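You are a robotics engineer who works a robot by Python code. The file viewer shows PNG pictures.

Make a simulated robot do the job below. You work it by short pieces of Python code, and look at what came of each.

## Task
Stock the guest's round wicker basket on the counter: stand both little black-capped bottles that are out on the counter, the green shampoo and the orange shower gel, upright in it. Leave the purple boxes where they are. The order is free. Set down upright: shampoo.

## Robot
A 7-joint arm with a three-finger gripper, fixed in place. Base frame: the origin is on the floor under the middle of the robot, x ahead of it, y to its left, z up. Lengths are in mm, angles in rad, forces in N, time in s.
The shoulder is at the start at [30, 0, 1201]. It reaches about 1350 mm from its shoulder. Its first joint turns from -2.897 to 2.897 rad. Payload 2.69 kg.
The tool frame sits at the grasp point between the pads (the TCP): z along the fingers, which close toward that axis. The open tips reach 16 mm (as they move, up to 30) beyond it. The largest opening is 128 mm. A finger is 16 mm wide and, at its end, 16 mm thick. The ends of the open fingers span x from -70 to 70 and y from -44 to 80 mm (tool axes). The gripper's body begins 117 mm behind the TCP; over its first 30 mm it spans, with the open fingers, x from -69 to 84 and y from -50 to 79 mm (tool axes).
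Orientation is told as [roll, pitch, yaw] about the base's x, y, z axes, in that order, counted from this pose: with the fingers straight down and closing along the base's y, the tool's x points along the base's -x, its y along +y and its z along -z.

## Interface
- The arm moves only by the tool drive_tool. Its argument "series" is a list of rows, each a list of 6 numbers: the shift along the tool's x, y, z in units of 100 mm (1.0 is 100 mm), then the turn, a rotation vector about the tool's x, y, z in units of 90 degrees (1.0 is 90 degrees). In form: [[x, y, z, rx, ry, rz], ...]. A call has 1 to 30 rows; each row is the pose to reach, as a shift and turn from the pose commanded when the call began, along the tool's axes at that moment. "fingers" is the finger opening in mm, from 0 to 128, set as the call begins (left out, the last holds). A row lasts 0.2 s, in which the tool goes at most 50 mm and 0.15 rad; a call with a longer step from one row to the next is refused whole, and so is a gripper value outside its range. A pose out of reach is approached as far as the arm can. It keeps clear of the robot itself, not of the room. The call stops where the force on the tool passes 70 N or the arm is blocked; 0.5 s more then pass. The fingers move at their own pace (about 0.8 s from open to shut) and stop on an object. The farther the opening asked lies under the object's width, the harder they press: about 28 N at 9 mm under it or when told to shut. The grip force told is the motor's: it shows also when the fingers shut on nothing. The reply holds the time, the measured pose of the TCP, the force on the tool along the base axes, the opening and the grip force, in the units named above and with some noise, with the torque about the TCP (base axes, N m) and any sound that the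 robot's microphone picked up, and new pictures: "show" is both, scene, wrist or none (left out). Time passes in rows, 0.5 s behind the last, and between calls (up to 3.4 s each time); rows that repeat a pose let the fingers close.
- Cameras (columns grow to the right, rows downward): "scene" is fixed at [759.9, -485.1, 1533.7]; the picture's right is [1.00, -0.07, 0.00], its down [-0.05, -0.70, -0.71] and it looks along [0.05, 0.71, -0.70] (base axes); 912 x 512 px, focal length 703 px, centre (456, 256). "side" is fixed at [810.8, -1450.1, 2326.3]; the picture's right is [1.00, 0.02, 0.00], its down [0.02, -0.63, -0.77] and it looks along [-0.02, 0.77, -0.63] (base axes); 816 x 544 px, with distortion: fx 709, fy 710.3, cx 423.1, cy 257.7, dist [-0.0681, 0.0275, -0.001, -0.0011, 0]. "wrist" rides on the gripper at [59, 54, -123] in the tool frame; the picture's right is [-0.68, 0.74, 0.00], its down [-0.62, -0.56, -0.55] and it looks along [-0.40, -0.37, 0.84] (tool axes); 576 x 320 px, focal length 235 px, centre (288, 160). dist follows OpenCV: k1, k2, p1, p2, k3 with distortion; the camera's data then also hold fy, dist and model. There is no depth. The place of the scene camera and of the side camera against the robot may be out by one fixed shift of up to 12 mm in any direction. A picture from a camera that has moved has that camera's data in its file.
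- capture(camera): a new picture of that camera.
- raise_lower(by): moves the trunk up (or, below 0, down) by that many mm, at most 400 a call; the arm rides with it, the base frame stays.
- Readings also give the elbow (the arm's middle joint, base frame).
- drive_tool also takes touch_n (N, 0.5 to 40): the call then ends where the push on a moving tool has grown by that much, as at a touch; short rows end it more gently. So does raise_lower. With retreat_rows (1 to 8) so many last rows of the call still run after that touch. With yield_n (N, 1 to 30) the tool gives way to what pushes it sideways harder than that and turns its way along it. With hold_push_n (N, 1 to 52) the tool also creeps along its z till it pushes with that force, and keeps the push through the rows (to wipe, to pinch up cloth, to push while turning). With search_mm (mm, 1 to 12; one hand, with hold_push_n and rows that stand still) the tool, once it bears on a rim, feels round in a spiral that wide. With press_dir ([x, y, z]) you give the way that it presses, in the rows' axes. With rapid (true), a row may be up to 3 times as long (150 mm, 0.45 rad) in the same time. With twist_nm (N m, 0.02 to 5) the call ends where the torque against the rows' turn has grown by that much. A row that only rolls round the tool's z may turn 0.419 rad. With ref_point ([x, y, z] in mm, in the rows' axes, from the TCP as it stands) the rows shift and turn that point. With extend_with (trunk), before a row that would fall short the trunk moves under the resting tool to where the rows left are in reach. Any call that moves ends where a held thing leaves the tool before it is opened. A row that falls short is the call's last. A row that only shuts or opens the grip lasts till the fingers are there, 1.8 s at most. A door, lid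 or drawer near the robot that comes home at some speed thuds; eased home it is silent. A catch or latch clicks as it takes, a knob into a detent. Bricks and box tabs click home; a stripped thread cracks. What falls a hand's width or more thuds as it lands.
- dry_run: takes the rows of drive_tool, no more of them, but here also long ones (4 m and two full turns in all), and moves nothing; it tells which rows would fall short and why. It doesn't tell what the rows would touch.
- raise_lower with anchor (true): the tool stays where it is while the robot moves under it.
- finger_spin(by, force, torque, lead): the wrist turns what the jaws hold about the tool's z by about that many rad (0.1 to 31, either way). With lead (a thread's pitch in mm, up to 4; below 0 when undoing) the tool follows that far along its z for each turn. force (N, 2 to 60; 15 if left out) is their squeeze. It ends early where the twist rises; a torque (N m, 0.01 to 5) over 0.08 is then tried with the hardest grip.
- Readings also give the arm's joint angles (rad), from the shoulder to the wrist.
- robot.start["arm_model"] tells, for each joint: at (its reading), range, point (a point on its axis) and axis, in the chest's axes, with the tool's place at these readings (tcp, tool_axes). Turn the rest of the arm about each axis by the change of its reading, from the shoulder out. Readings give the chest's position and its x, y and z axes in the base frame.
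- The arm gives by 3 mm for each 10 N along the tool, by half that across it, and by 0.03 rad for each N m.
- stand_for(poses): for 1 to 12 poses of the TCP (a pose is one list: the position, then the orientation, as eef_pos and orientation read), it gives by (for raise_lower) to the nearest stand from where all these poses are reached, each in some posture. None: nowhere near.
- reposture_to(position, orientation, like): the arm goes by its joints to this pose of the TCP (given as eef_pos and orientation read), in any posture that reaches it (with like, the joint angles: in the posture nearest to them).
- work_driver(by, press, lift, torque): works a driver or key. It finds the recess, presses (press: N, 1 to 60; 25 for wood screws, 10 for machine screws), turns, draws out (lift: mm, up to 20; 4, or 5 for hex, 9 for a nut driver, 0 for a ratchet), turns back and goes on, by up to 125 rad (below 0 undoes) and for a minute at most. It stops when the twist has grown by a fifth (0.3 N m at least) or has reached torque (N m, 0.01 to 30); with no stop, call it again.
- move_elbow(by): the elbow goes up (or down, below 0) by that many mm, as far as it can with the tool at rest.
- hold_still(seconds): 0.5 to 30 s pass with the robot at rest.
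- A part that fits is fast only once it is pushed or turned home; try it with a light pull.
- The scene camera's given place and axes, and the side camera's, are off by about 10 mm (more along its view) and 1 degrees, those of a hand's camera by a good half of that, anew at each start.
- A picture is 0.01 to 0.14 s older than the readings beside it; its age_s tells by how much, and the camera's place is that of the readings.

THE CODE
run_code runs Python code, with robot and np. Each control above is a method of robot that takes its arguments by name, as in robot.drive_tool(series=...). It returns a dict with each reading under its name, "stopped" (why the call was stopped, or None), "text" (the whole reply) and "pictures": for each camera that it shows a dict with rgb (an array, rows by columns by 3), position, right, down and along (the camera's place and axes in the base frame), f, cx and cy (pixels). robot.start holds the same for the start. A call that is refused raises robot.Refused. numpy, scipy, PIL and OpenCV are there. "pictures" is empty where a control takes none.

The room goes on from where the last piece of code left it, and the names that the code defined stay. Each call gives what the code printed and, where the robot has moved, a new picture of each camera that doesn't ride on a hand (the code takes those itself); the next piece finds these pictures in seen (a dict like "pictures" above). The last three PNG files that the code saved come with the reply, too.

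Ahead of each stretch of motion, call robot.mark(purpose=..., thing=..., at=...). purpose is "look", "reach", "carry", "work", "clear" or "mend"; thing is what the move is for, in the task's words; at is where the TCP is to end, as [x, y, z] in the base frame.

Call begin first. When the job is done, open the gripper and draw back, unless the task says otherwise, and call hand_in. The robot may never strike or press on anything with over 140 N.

Request:
begin()

```text
The code runs in /workdir/runs/start0.
time: 0.0
eef_pos: [659.5, -226.0, 1109.9]
orientation: [0.0, -0.001, 0.001]
wrist_force: [0.2, -0.3, -0.7]
wrist_torque: [0.0, 0.01, 0.02]
gripper_width: 128.1
grasp_force: 0.0
joint angles: [0.346, 0.063, 0.651, 1.487, 0.0, 0.939, -0.346]
elbow: [247.6, -79.7, 1654.3]
trunk travel left (down, up): [-148.0, 202.0]
chest position: [0.9, -0.2, 1201.8]
chest axes: [[1.0, 0.0004, -0.0001], [-0.0004, 1.0, 0.0], [0.0001, 0.0, 1.0]]
at 0 s; pictures: scene, side
```

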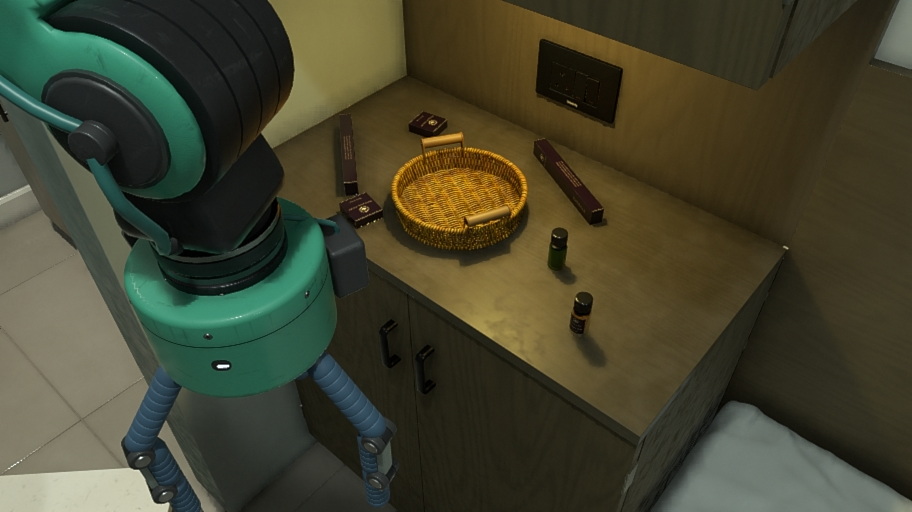

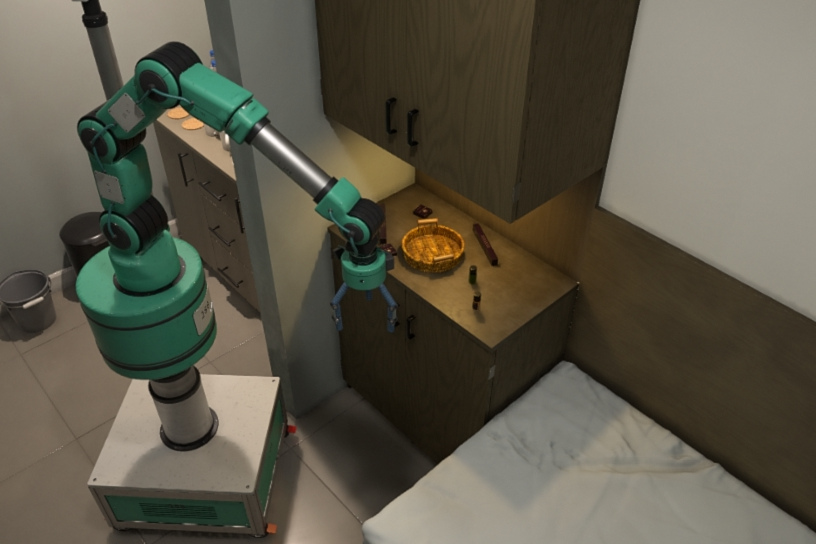

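```python
from PIL import Image
import json
print(robot.start.keys())
print(robot.start['arm_model'])
P={}
for c in ['scene','side','wrist']:
    r=robot.capture(camera=c)
    P[c]=r['pictures'][c]
    print(c,{k:v for k,v in P[c].items() if k!='rgb'})
def crop(p,box,s,name):
    im=Image.fromarray(p['rgb'] if isinstance(p,dict) else p).crop(box)
    im=im.resize((im.width*s,im.height*s),Image.BICUBIC); im.save(name)
crop(P['scene'],(370,100,650,380),4,'a.png')
crop(P['side'],(380,190,530,340),7,'b.png')
crop(P['wrist'],(0,0,576,320),2,'c.png')
```

```text
dict_keys(['stopped', 'text', 'time', 'eef_pos', 'orientation', 'wrist_force', 'wrist_torque', 'gripper_width', 'grasp_force', 'joint angles', 'elbow', 'trunk travel left (down, up)', 'chest position', 'chest axes', 'pictures', 'arm_model'])
{'at': [0.34558, 0.06353, 0.65101, 1.48737, 0.0, 0.93951, -0.34592], 'range': [[-2.86234, 2.86234], [-1.46608, 2.05949], [-0.45379, 1.65806], [0.03491, 2.56563], [-2.86234, 2.86234], [-2.00713, 2.00713], [-3.00197, 3.00197]], 'point': [[29.9, 0.0, -177.7], [29.9, 0.0, 0.3], [46.4, -5.9, 275.3], [248.3, -78.6, 454.0], [396.9, -132.1, 394.3], [659.7, -226.8, 190.1], [659.7, -226.8, 120.1]], 'axis': [[0.0001, 0.0, -1.0], [0.3388, 0.9409, 0.0], [0.3388, 0.9409, 0.0], [0.3388, 0.9409, 0.0], [0.7596, -0.2735, -0.5901], [0.3387, 0.9409, 0.0], [0.0001, -0.0001, -1.0]], 'slides': [False, False, False, False, False, False, False], 'tcp': [659.7, -226.8, -89.9], 'tool_axes': [[-1.0, -0.0004, -0.0001], [-0.0004, 1.0, -0.0001], [0.0001, -0.0001, -1.0]]}
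scene {'position': array([ 759.9, -485.1, 1533.7]), 'right': array([ 0.9979, -0.0652,  0.    ]), 'down': array([-0.0457, -0.6993, -0.7133]), 'along': array([ 0.0465,  0.7118, -0.7008]), 'f': 703.4, 'cx': 456.0, 'cy': 256.0, 'age_s': 0.039}
side {'position': array([  810.8, -1450.1,  2326.3]), 'right': array([0.9997, 0.0245, 0.    ]), 'down': array([ 0.0155, -0.6335, -0.7736]), 'along': array([-0.0189,  0.7733, -0.6337]), 'f': 709.0, 'cx': 423.1, 'cy': 257.7, 'fy': 710.3, 'dist': array([-0.0681,  0.0275, -0.001 , -0.0011,  0.    ]), 'model': 'radial', 'age_s': 0.02}
wrist {'position': array([ 602.3, -172.5, 1233.9]), 'right': array([0.6758, 0.737 , 0.0011]), 'down': array([ 0.6159, -0.5655,  0.5484]), 'along': array([ 0.4049, -0.37  , -0.8362]), 'f': 234.9, 'cx': 288.0, 'cy': 160.0, 'age_s': 0.018}
at 0 s; pictures: a.png, b.png, c.png
```

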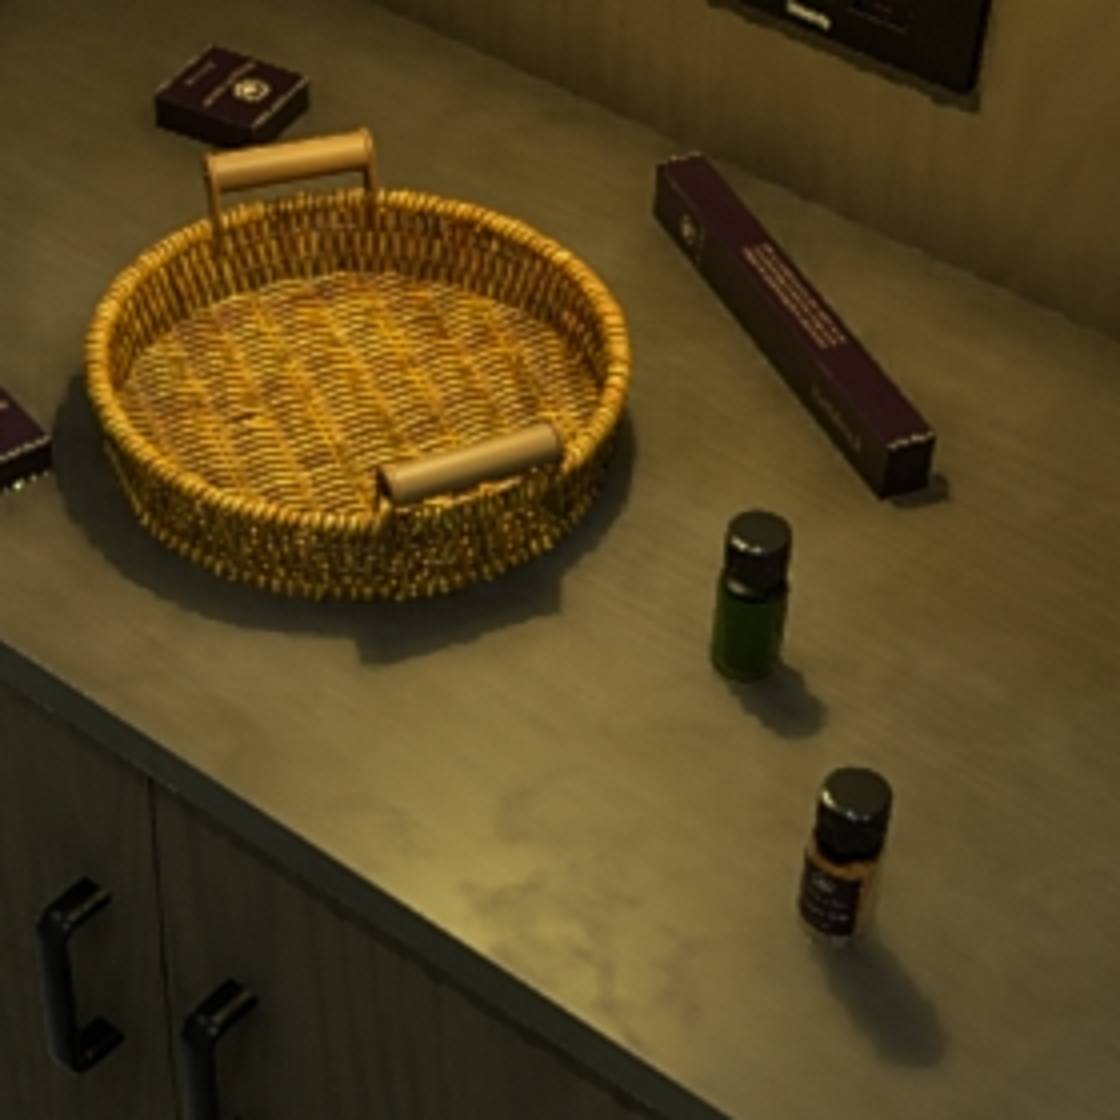

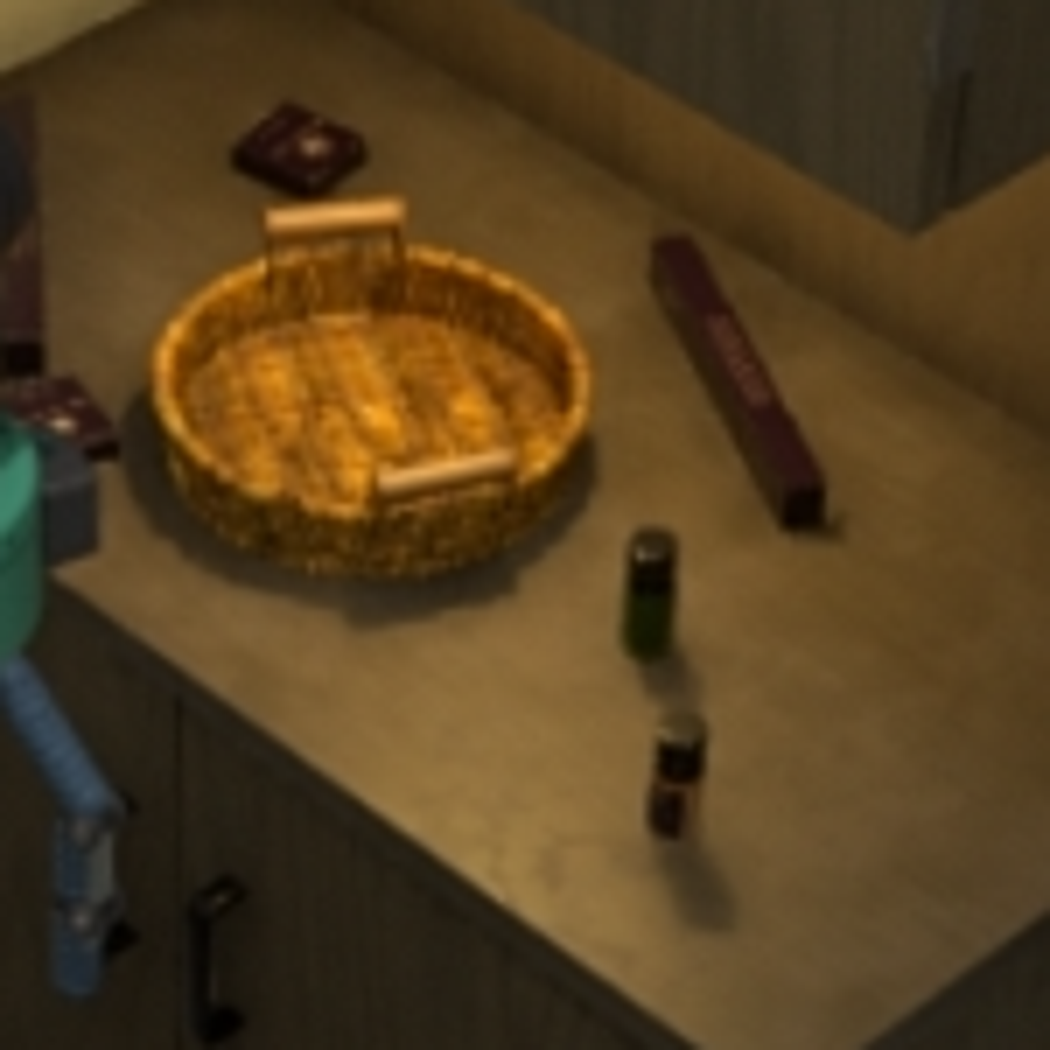

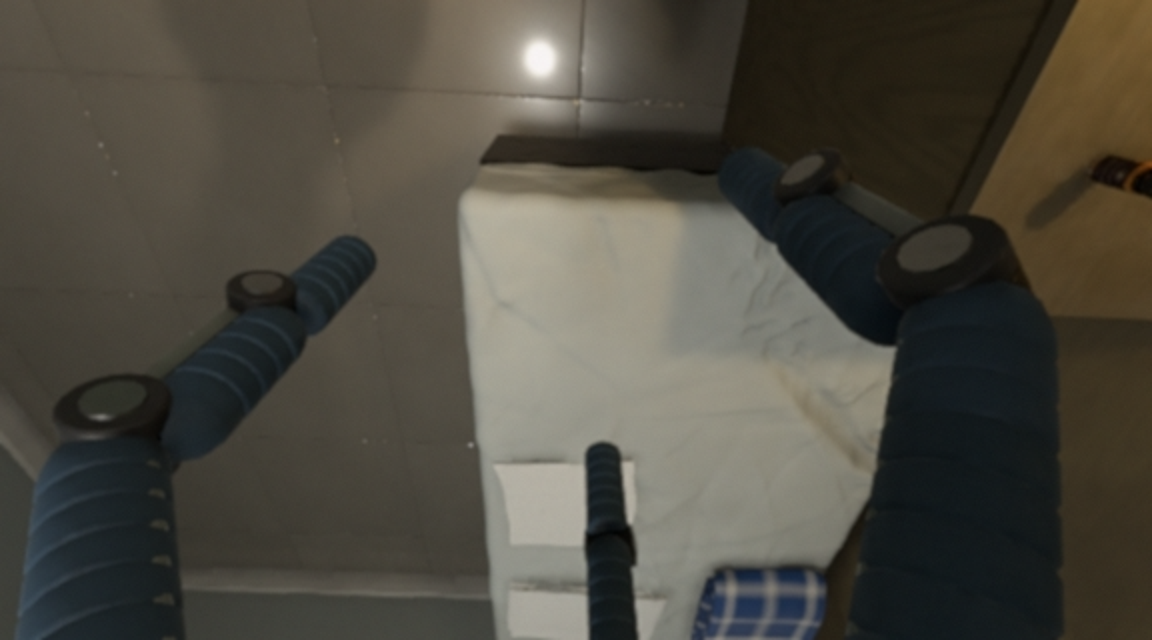

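```python
import cv2
def ray(p,u,v):
    fx=p['f']; fy=p.get('fy',fx)
    if 'dist' in p:
        K=np.array([[fx,0,p['cx']],[0,fy,p['cy']],[0,0,1]])
        x,y=cv2.undistortPoints(np.array([[[u,v]]],float),K,np.array(p['dist']))[0,0]
    else: x,y=(u-p['cx'])/fx,(v-p['cy'])/fy
    d=np.array(p['along'])+x*np.array(p['right'])+y*np.array(p['down'])
    return np.array(p['position'],float),d/np.linalg.norm(d)
def proj(p,X):
    d=np.array(X,float)-p['position']
    c=np.array([d@p['right'],d@p['down'],d@p['along']])
    fx=p['f']; fy=p.get('fy',fx)
    K=np.array([[fx,0,p['cx']],[0,fy,p['cy']],[0,0,1]])
    return cv2.projectPoints(c[None],np.zeros(3),np.zeros(3),K,np.array(p.get('dist',np.zeros(5))))[0][0,0]
def tri(*rs):
    A=np.zeros((3,3));b=np.zeros(3)
    for o,d in rs:
        M=np.eye(3)-np.outer(d,d);A+=M;b+=M@o
    X=np.linalg.solve(A,b)
    return X.round(1),[round(float(np.linalg.norm(np.cross(X-o,d))),1) for o,d in rs]
def onz(r,z):
    o,d=r; return (o+d*(z-o[2])/d[2]).round(1)
S=lambda u,v:ray(P['scene'],u,v); D=lambda u,v:ray(P['side'],u,v); W=lambda u,v:ray(P['wrist'],u,v)
Sa=lambda u,v:S(370+u/4,100+v/4); Db=lambda u,v:D(380+u/7,190+v/7)
print('green top',tri(Sa(759,531),Db(652,545)))
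print('orange top',tri(Sa(857,792),Db(682,730)))
print('orange base',tri(Sa(833,915),Db(673,822)),tri(Sa(833,915),Db(673,822),W(551,85)),tri(Sa(833,915),W(551,85)))
print('h far L',tri(Sa(210,173),Db(268,222)),'h far R',tri(Sa(372,147),Db(404,212)))
print('h near L',tri(Sa(385,488),Db(380,484)),'h near R',tri(Sa(560,442),Db(513,461)))
print('counter front right',tri(S(639,437),D(493,348)))
print('counter back right',tri(S(786,247),D(578,284)))
print('counter back left',tri(S(407,76),D(416,182)))
print('cupboard corner',tri(S(757,88),D(511,223)))
crop(P['scene'],(0,0,912,512),2,'a.png')
crop(P['side'],(280,60,640,460),3,'b.png')
crop(P['wrist'],(476,30,576,130),8,'c.png')
```

```text
green top (array([ 909.9,   64.2, 1036.5]), [12.2, 12.2])
orange top (array([ 919. ,  -29.2, 1028.5]), [7.8, 7.8])
orange base (array([917.2, -35.4, 987.4]), [6.8, 6.8]) (array([930.2,  41.6, 901.1]), [12.8, 15.3, 7.4]) (array([943.6,  51.2, 875.1]), [1.8, 1.8])
h far L (array([756. , 562.5, 815.4]), [23.3, 23.3]) h far R (array([820.8, 416.6, 929. ]), [22.4, 22.4])
h near L (array([ 798.9,  -95.4, 1198.8]), [12.1, 12.1]) h near R (array([ 852.1,   46.6, 1089.6]), [14.9, 14.9])
counter front right (array([ 963.1, -133.2,  934.7]), [4.2, 4.2])
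counter back right (array([1239.1,  160.2,  900.6]), [9.9, 9.9])
counter back left (array([ 720.8, 1434.6,  428.4]), [15.8, 15.8])
cupboard corner (array([ 994.4,  -60.5, 1284.4]), [13.4, 13.4])
at 0 s; pictures: a.png, b.png, c.png
```

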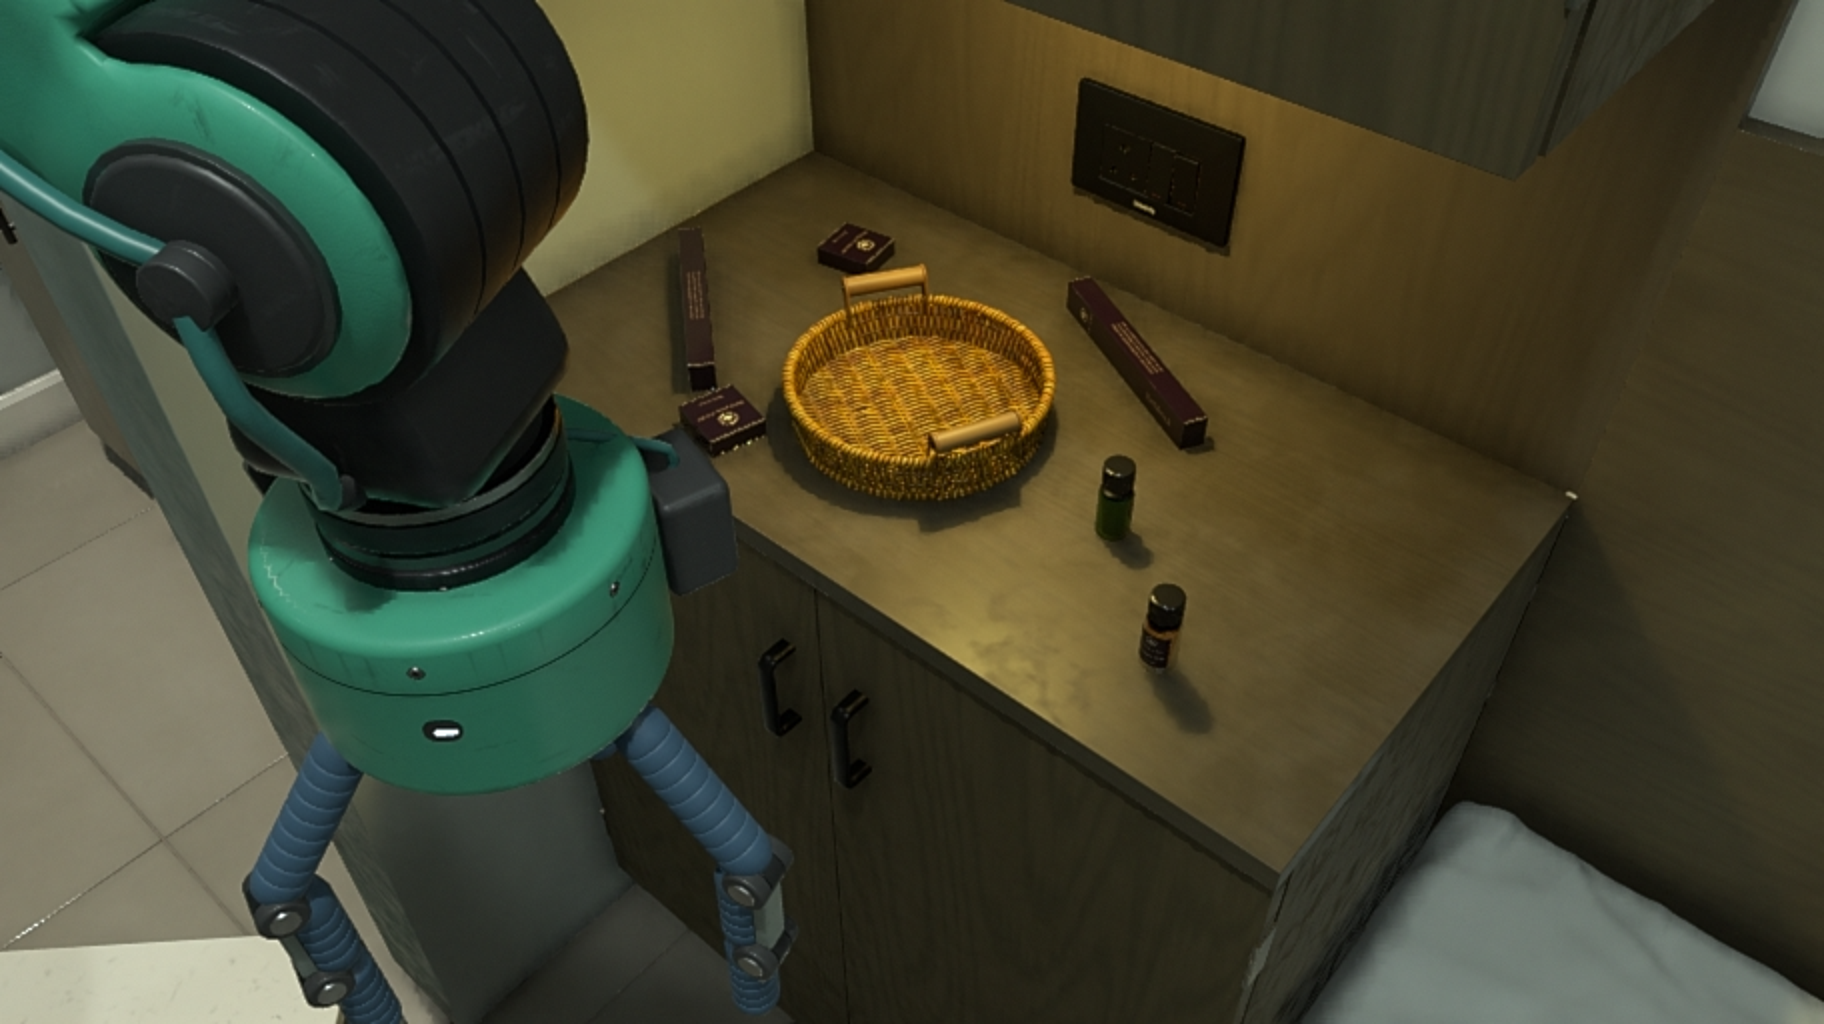

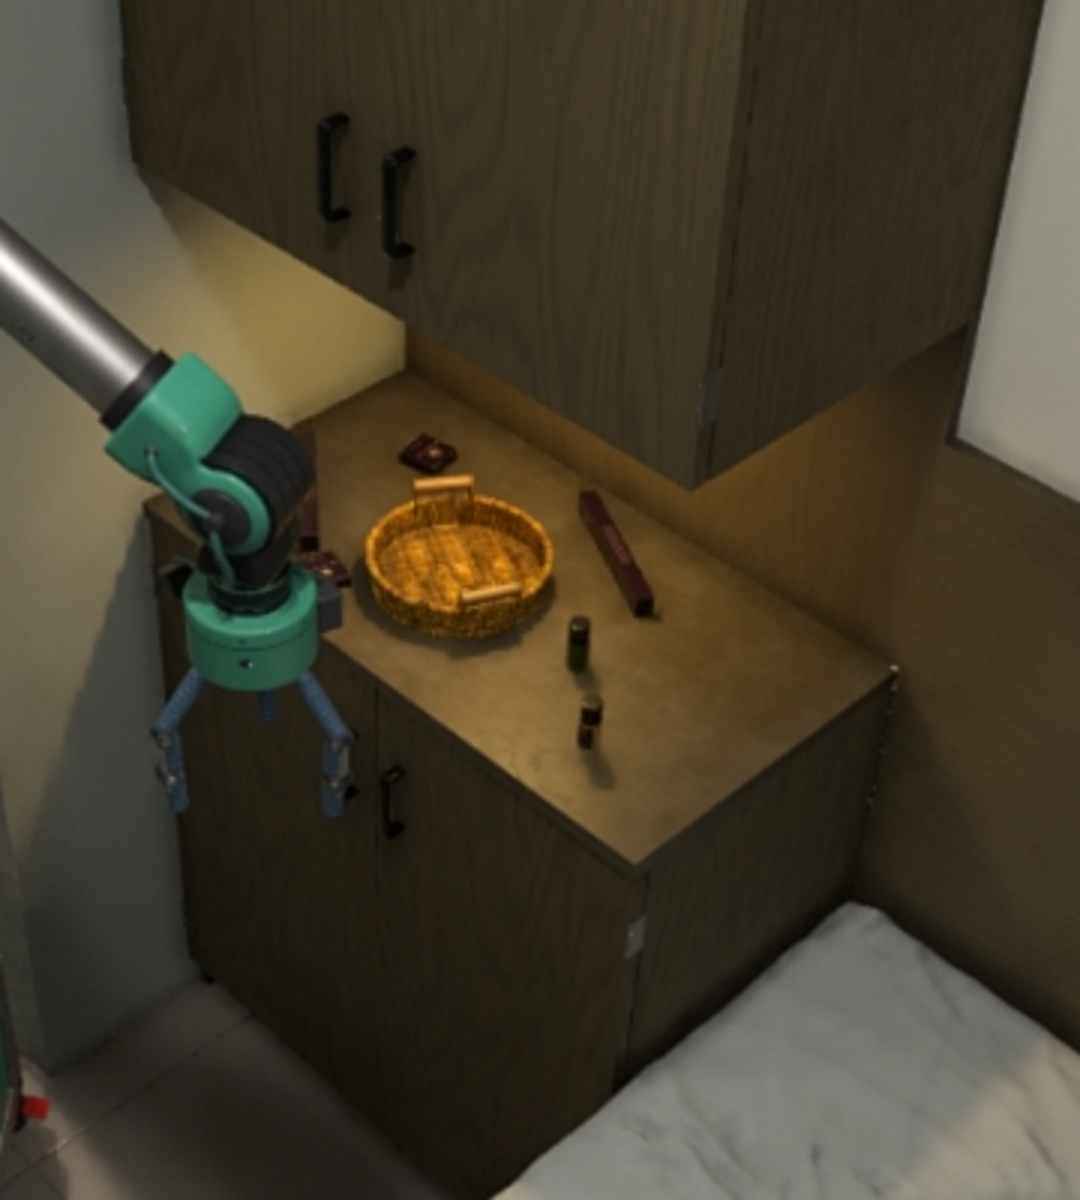

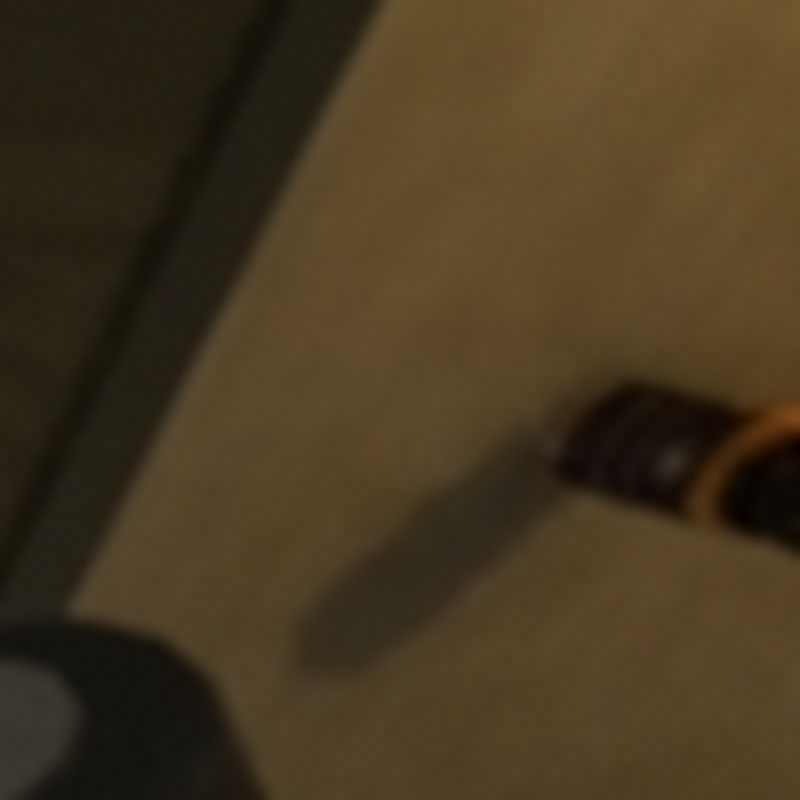

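```python
def avg(c,n=8):
    ps=[robot.capture(camera=c)['pictures'][c] for i in range(n)]
    p=dict(ps[0]); p['rgb']=np.mean([q['rgb'].astype(float) for q in ps],0).round().astype(np.uint8)
    for k in ['position','right','down','along']: p[k]=np.mean([q[k] for q in ps],0)
    return p
for c in P: P[c]=avg(c)
P0=dict(P)
from PIL import ImageDraw
def tiles(items,name,h=16,s=10,cols=4,g=0.6):
    n=len(items); rows=(n+cols-1)//cols; T=2*h*s
    out=Image.new('RGB',(cols*T,rows*T))
    for i,(p,u,v) in enumerate(items):
        u=int(round(u));v=int(round(v))
        a=(255*(p['rgb']/255.)**g).astype(np.uint8)
        im=Image.fromarray(a).crop((u-h,v-h,u+h,v+h)).resize((T,T),Image.BICUBIC)
        d=ImageDraw.Draw(im)
        for k in range(-h,h):
            x=(k+h+.5)*s
            if (u+k)%5==0: d.line([x,0,x,6],fill='cyan'); d.text((x-8,8),str(u+k),fill='cyan')
            if (v+k)%5==0: d.line([0,x,6,x],fill='cyan'); d.text((8,x-5),str(v+k),fill='cyan')
        for k in range(-h,h):
            for m in range(-h,h):
                if (u+k)%5==0 and (v+m)%5==0:
                    x=(k+h+.5)*s;y=(m+h+.5)*s; d.ellipse([x-1,y-1,x+1,y+1],fill='cyan')
        out.paste(im,((i%cols)*T,(i//cols)*T))
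    out.save(name)
sc,sd,wr=P['scene'],P['side'],P['wrist']
tiles([(sc,639,437),(sc,786,247),(sc,407,76),(sc,757,88),(sd,493,348),(sd,578,284),(sd,416,182),(sd,511,223),(sd,328,228),(sd,325,115),(sd,603,168),(sd,597,206)],'a.png')
def cropg(p,box,s,name,g=0.6):
    crop((255*(p['rgb']/255.)**g).astype(np.uint8),box,s,name)
cropg(sd,(0,0,816,544),2,'b.png')
cropg(wr,(0,0,576,320),3,'c.png')
print(robot.capture(camera='side')['time'])
```

```text
Traceback (most recent call last):
  File "code3", line 34, in <module>
    print(robot.capture(camera='side')['time'])
          ~~~~~~~~~~~~~~~~~~~~~~~~~~~~^^^^^^^^
KeyError: 'time'
at 0 s; pictures: a.png, b.png, c.png
```

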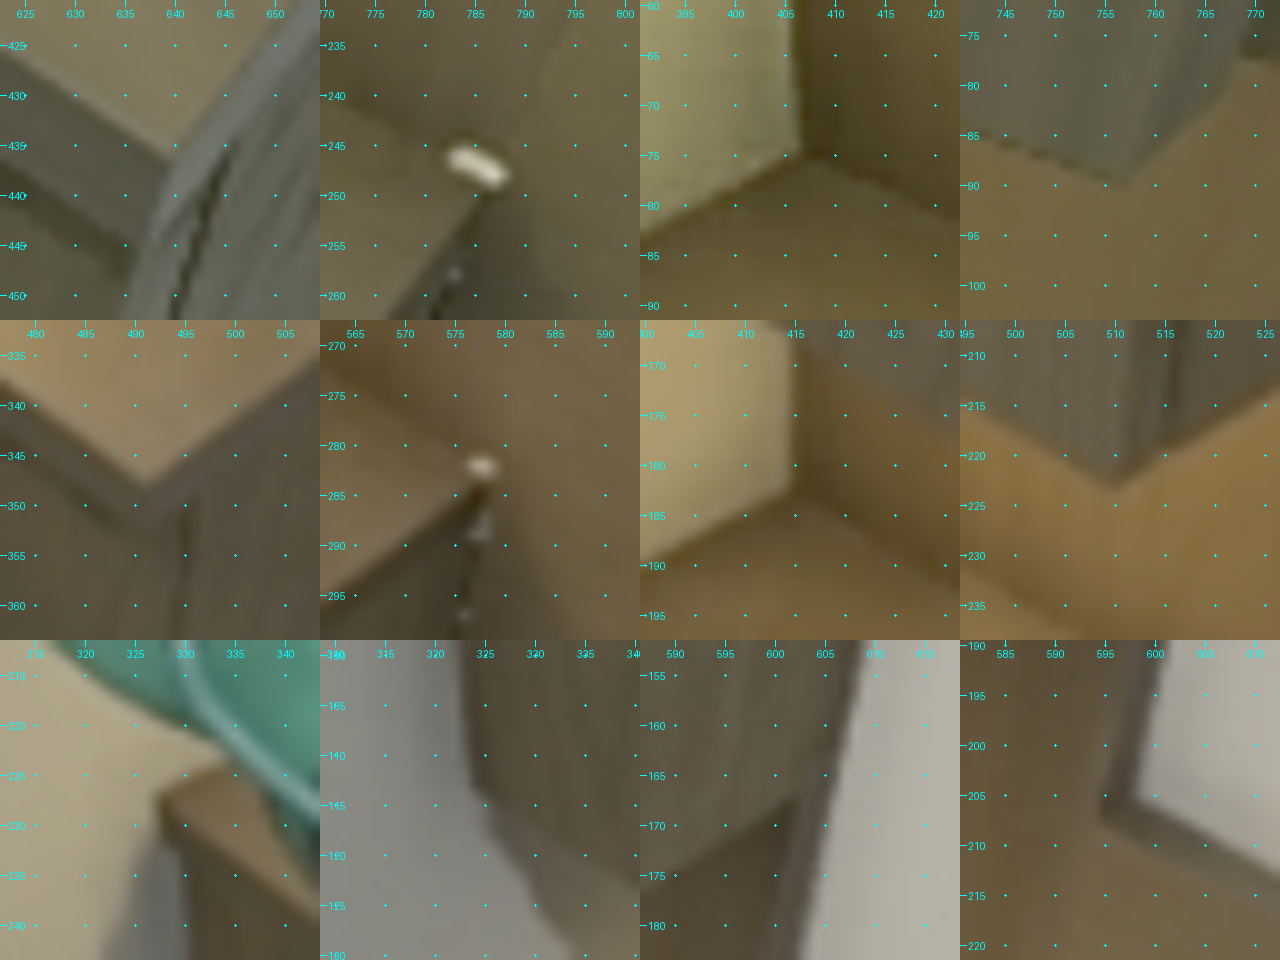

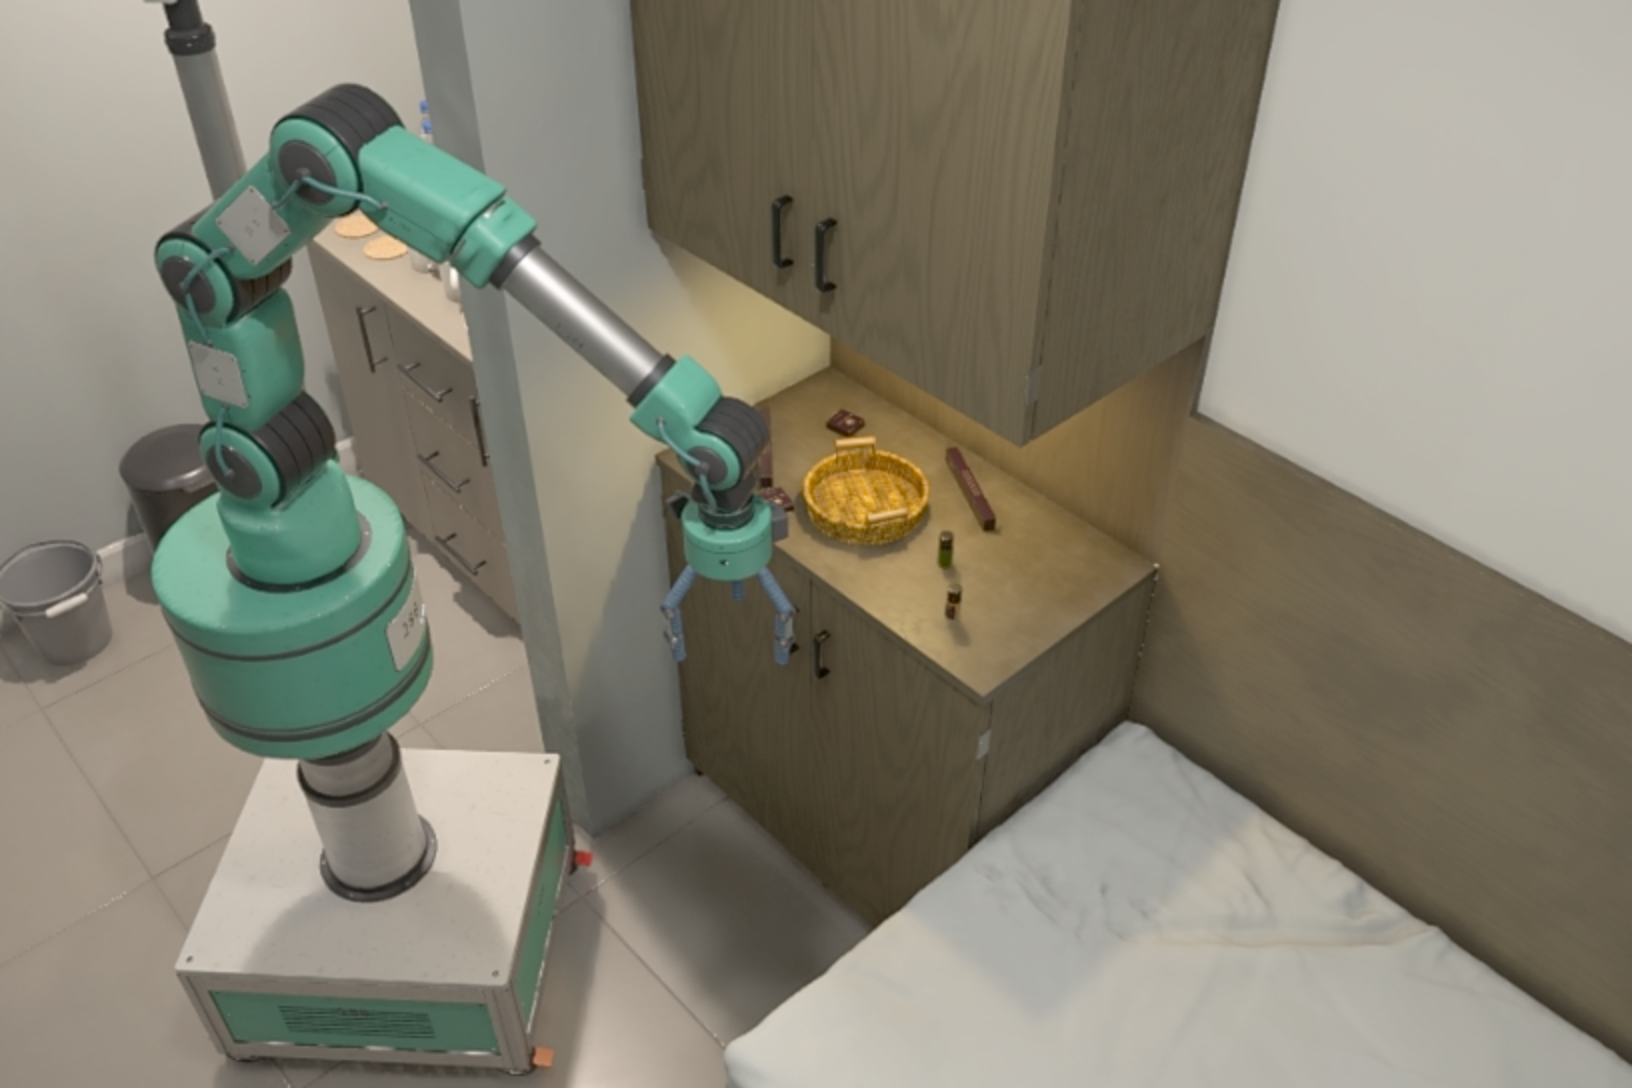

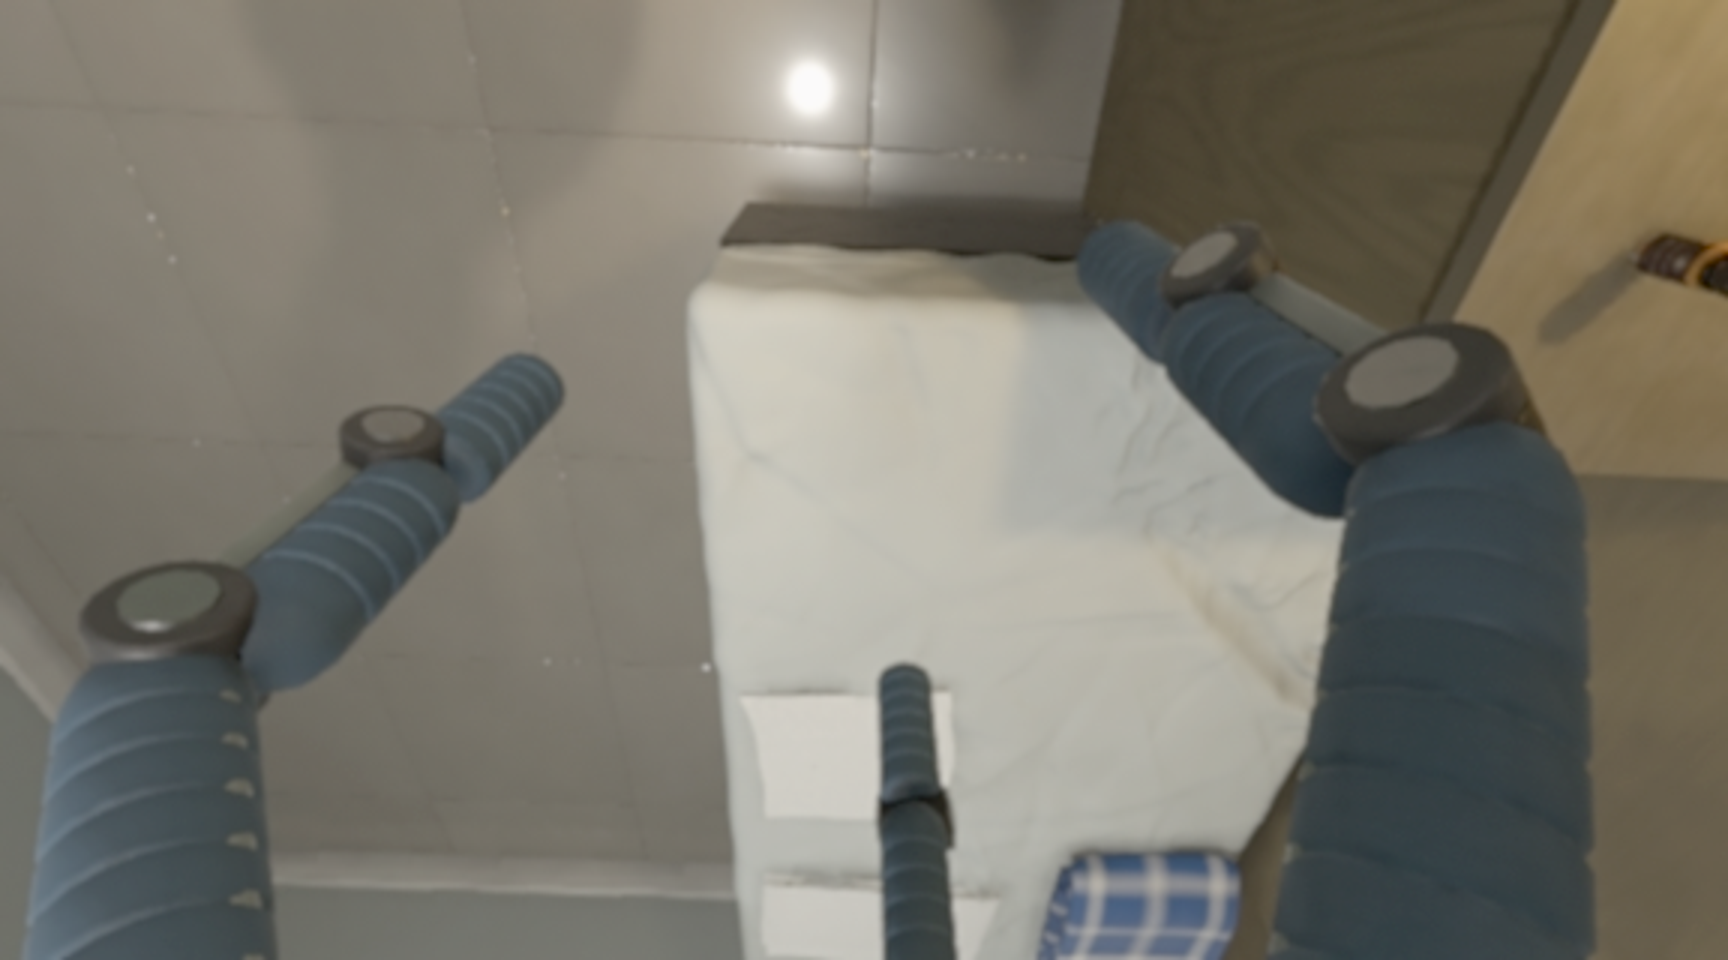

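```python
from scipy.optimize import least_squares
from scipy.spatial.transform import Rotation as Rot
def corr(p,c):
    q=dict(p); R=Rot.from_rotvec(c[3:]).as_matrix()
    q['position']=p['position']+c[:3]
    for k in ['right','down','along']: q[k]=R@p[k]
    return q
init=dict(cs=np.zeros(6),cd=np.zeros(6),cw=np.zeros(6),FR=[975,-100],th=[0.75],h=[880],Wd=[850],Dp=[400],cup=[0,100,1280],
  o=[943,51],g=[930,170],bh=[70],hfl=[760,400],hfr=[820,416],hnl=[810,180],hnr=[870,200],hz=[80],tipz=[1102],tipr=[72],colz=[300])
keys=list(init); 
def unpack(x,init=init):
    o={};i=0
    for k in init:
        n=len(init[k]); o[k]=x[i:i+n]; i+=n
    return o
def px(u,v,x0,y0,s): return (x0+(u+.5)/s-.5,y0+(v+.5)/s-.5)
A_=lambda u,v:px(u,v,370,100,4); B_=lambda u,v:px(u,v,380,190,7)
def linres(p,X1,X2,uv):
    a=proj(p,X1);b=proj(p,X2);d=(b-a)/np.linalg.norm(b-a);e=np.array(uv)-a
    return d[0]*e[1]-d[1]*e[0]
def base_res(q):
    s=corr(P0['scene'],q['cs']);d=corr(P0['side'],q['cd']);w=corr(P0['wrist'],q['cw'])
    th=q['th'][0];n=np.array([np.cos(th),np.sin(th),0]);a=np.array([-np.sin(th),np.cos(th),0]);h=q['h'][0]
    O=np.array([*q['FR'],0]); Z=np.array([0,0,1.])
    Rm=lambda A,N,z:O+A*a+N*n+z*Z
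    Wd=q['Wd'][0];Dp=q['Dp'][0];r=[]
    def ob(p,X,uv,sg=0.7): r.extend((proj(p,X)-np.array(uv))/sg)
    ob(s,Rm(0,0,h),(639.5,437));ob(s,Rm(0,Dp,h),(787,248.5),1.2);ob(s,Rm(Wd,Dp,h),(406.7,75))
    ob(d,Rm(0,0,h),(491,348));ob(d,Rm(0,Dp,h),(578.5,283));ob(d,Rm(Wd,Dp,h),(414.7,182.7));ob(d,Rm(Wd,0,h),(327.3,227.3),1.2)
    c=q['cup'];ob(s,Rm(*c),(756.5,90));ob(d,Rm(*c),(509.8,223.5));ob(d,Rm(Wd,c[1],c[2]),(324,113.5),1.5)
    r.append(linres(d,Rm(*c),Rm(c[0],Dp,c[2]),(602,167)));r.append(linres(s,Rm(*c),Rm(300,c[1],c[2]),(503,0)));r.append(c[0]/4)
    for uv in [(538,0),(484,106.3)]: r.append(linres(w,Rm(0,0,h),Rm(200,0,h),uv)/.7)
    for uv in [(530,158),(575,159.6)]: r.append(linres(w,Rm(0,0,h),Rm(0,200,h),uv)/.7)
    bh=q['bh'][0]
    ob(s,[*q['o'],h+bh],A_(857,792));ob(d,[*q['o'],h+bh],B_(682,730));ob(s,[*q['o'],h],A_(835,920),1.5);ob(w,[*q['o'],h],(550.5,85),1.2)
    ob(s,[*q['g'],h+bh],A_(759,531));ob(d,[*q['g'],h+bh],B_(652,545));ob(s,[*q['g'],h],A_(746,657),1);ob(d,[*q['g'],h],B_(648,645),1)
    z=h+q['hz'][0]
    for k,u1,u2 in [('hfl',(210,173),(268,222)),('hfr',(372,147),(404,212)),('hnl',(385,488),(380,484)),('hnr',(560,442),(513,461))]:
        ob(s,[*q[k],z],A_(*u1),1);ob(d,[*q[k],z],B_(*u2))
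    tr=q['tipr'][0];tz=q['tipz'][0]
    tl=[659.5-tr*.866,-226-tr/2,tz];trr=[659.5+tr*.866,-226-tr/2,tz];tb=[659.5,-226+tr,tz]
    ob(d,tl,(339,327),1);ob(d,trr,(390.6,329),1);ob(s,trr,(378,496),2)
    ob(w,tl,(174.5,130),2);ob(w,trr,(301,229),2);ob(w,tb,(373.5,87),2)
    r.append((tr-72)/1.5);r.append((tz-1102)/3)
    ob(d,[0,0,q['colz'][0]],(189,427),1.5)
    for k,sp,sr in [('cs',9,.012),('cd',9,.012),('cw',3.5,.007)]:
        r.extend(q[k][:3]/sp);r.extend(q[k][3:]/sr)
    return r
x0=np.concatenate([np.array(init[k],float) for k in init])
sol=least_squares(lambda x:np.array(base_res(unpack(x))),x0,x_scale='jac')
q=unpack(sol.x);sg=unpack(np.sqrt(np.diag(np.linalg.inv(sol.jac.T@sol.jac))))
np.set_printoptions(suppress=True,precision=3,linewidth=150)
for k in q: print(k,q[k],sg[k])
print(sol.cost,sol.fun.round(1))
```

```text
cs [ 1.471 -8.441  8.438  0.012  0.006 -0.003] [2.673 2.472 4.464 0.003 0.004 0.005]
cd [ 2.775 -0.598 -6.511 -0.009 -0.016  0.003] [6.046 7.17  6.717 0.003 0.004 0.005]
cw [-3.207  6.784  1.048  0.005  0.007  0.001] [1.239 1.448 2.491 0.005 0.006 0.005]
FR [987.557 -85.602] [2.703 2.963]
th [0.785] [0.007]
h [857.952] [5.65]
Wd [746.711] [5.499]
Dp [402.573] [3.645]
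cup [   2.42    23.066 1280.273] [1.911 4.254 5.   ]
o [950.501  72.404] [2.918 3.93 ]
g [941.452 191.454] [3.277 4.692]
bh [58.894] [1.497]
hfl [766.099 411.063] [ 3.694 20.364]
hfr [829.644 423.106] [ 4.037 20.555]
hnl [819.685 222.009] [ 3.099 16.649]
hnr [880.563 241.085] [ 3.824 16.994]
hz [60.215] [13.599]
tipz [1101.016] [2.345]
tipr [71.187] [0.909]
colz [321.348] [11.328]
11.198520523142 [-0.   0.1 -0.3 -0.3 -0.1 -0.3 -0.3 -0.2 -0.6 -0.1  0.3 -0.   0.2  0.2  0.1 -0.1 -0.   0.2 -0.1 -0.2  0.2  0.3  0.6 -0.5  0.4 -0.2 -0.5  0.4  0.3
  0.4 -0.3  0.2 -0.1 -0.5 -1.7  0.2  0.2  0.6 -0.6 -0.6  0.3 -0.2 -0.3 -0.1 -0.2  0.2  0.3 -0.1  0.   0.1 -0.   0.4 -0.3 -0.8  0.4 -0.2 -0.1  0.3
  0.3  0.2  0.5  0.   0.1 -0.4 -0.3 -0.4 -0.1  0.5 -0.1  0.4 -0.  -0.5 -0.3 -0.3  0.1  0.2 -0.9  0.9  1.   0.5 -0.2  0.3 -0.1 -0.7 -0.8 -1.3  0.3
 -0.9  1.9  0.3  0.7  1.   0.2]
at 0 s; pictures: none, as the robot has not moved
```

```python
Q=q
scC=corr(P0['scene'],Q['cs']);sdC=corr(P0['side'],Q['cd'])
AM=robot.start['arm_model'];at=np.array(AM['at']);pts=np.array(AM['point']);axs=np.array(AM['axis']);rng=np.array(AM['range'])
def fk(j,chest):
    R=np.eye(3);t=np.zeros(3);Ps=[];As=[]
    for i in range(7):
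        Ps.append(R@pts[i]+t+chest);As.append(R@axs[i])
        Ri=Rot.from_rotvec(axs[i]/np.linalg.norm(axs[i])*(j[i]-at[i])).as_matrix()
        t=R@(pts[i]-Ri@pts[i])+t;R=R@Ri
    return np.array(Ps),np.array(As),R@np.array(AM['tcp'])+t+chest,R@np.array(AM['tool_axes']).T
Ps,As,tcp,Rt=fk(at,np.array(robot.start['chest position']))
print(Ps,tcp)
def overlay(p,box,s,curves,name,g=.6):
    im=Image.fromarray((255*(p['rgb']/255.)**g).astype(np.uint8)).crop(box);im=im.resize((im.width*s,im.height*s),Image.BICUBIC);d=ImageDraw.Draw(im)
    for c,col in curves:
        uv=[tuple((proj(p,X)-box[:2]+.5)*s) for X in c]
        if len(uv)==1: d.ellipse([uv[0][0]-2,uv[0][1]-2,uv[0][0]+2,uv[0][1]+2],fill=col)
        else: d.line(uv,fill=col)
    im.save(name)
def circ(c,ax,r,n=40):
    ax=np.array(ax,float);ax/=np.linalg.norm(ax);e=np.cross(ax,[.3,.5,.1]);e/=np.linalg.norm(e);f=np.cross(ax,e)
    return [np.array(c)+r*(e*np.cos(t)+f*np.sin(t)) for t in np.linspace(0,2*np.pi,n)]
cv=[(list(Ps)+[tcp],'red')]+[(circ(Ps[5]+k*As[5],As[5],48),'yellow') for k in(-45,45)]+[(circ(Ps[5]-k*As[4],As[4],r),'magenta') for k,r in[(100,45),(130,30),(200,30),(350,50)]]
overlay(sdC,(130,30,420,340),4,cv,'a.png')
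overlay(scC,(0,0,456,512),2,cv[1:3],'b.png')
# basket rim fit
rim=[(97,360),(115,290),(160,248),(230,215),(330,198),(420,202),(500,225),(570,270),(612,330),(617,385),(590,445),(450,508),(350,520),(260,508),(180,480),(125,435)]
bot=[(145,527),(200,570),(280,594),(360,600),(440,592),(510,567),(570,523)]
flo=[(135,350),(200,305),(280,280),(360,273),(440,282),(520,312),(575,360)]
def cfit(pp,z):
    X=np.array([onz(ray(scC,*A_(*u)),z)[:2] for u in pp]);s=least_squares(lambda c:np.linalg.norm(X-c[:2],axis=1)-c[2],[820,320,90]);return s.x,np.abs(s.fun).max()
print('bottom',cfit(bot,859));print('floor',cfit(flo,863))
for z in (890,895,900,905,910): print(z,cfit(rim,z))
print('wall end',onz(ray(sdC,295,418),0),onz(ray(sdC,343,386),0))
r=robot.dry_run(series=[[-1,1,1,0,0,0]]);print(r)
```

```text
[[  30.8   -0.2 1024.1]
 [  30.8   -0.2 1202.1]
 [  47.3   -6.1 1477.1]
 [ 249.2  -78.8 1655.8]
 [ 397.8 -132.3 1596.1]
 [ 660.6 -227.  1391.9]
 [ 660.6 -227.  1321.9]] [ 660.6 -227.  1111.9]
bottom (array([815.947, 323.787,  94.913]), np.float64(1.0845943763863488))
floor (array([813.987, 321.571,  95.427]), np.float64(0.6204381035843625))
890 (array([816.839, 333.752,  97.295]), np.float64(4.024183686138741))
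895 (array([816.417, 327.425,  96.548]), np.float64(3.9917461272758743))
900 (array([815.975, 321.069,  95.798]), np.float64(3.9416655851041327))
905 (array([815.565, 314.751,  95.061]), np.float64(3.9570429708793853))
910 (array([815.151, 308.405,  94.312]), np.float64(3.9084223224054995))
wall end [285.  298.1   0. ] [459.1 471.7   0. ]
{'stopped': None, 'text': 'every row is in reach', 'every row is in reach': '', 'pictures': {}}
at 0 s; pictures: scene, side, a.png, b.png
```

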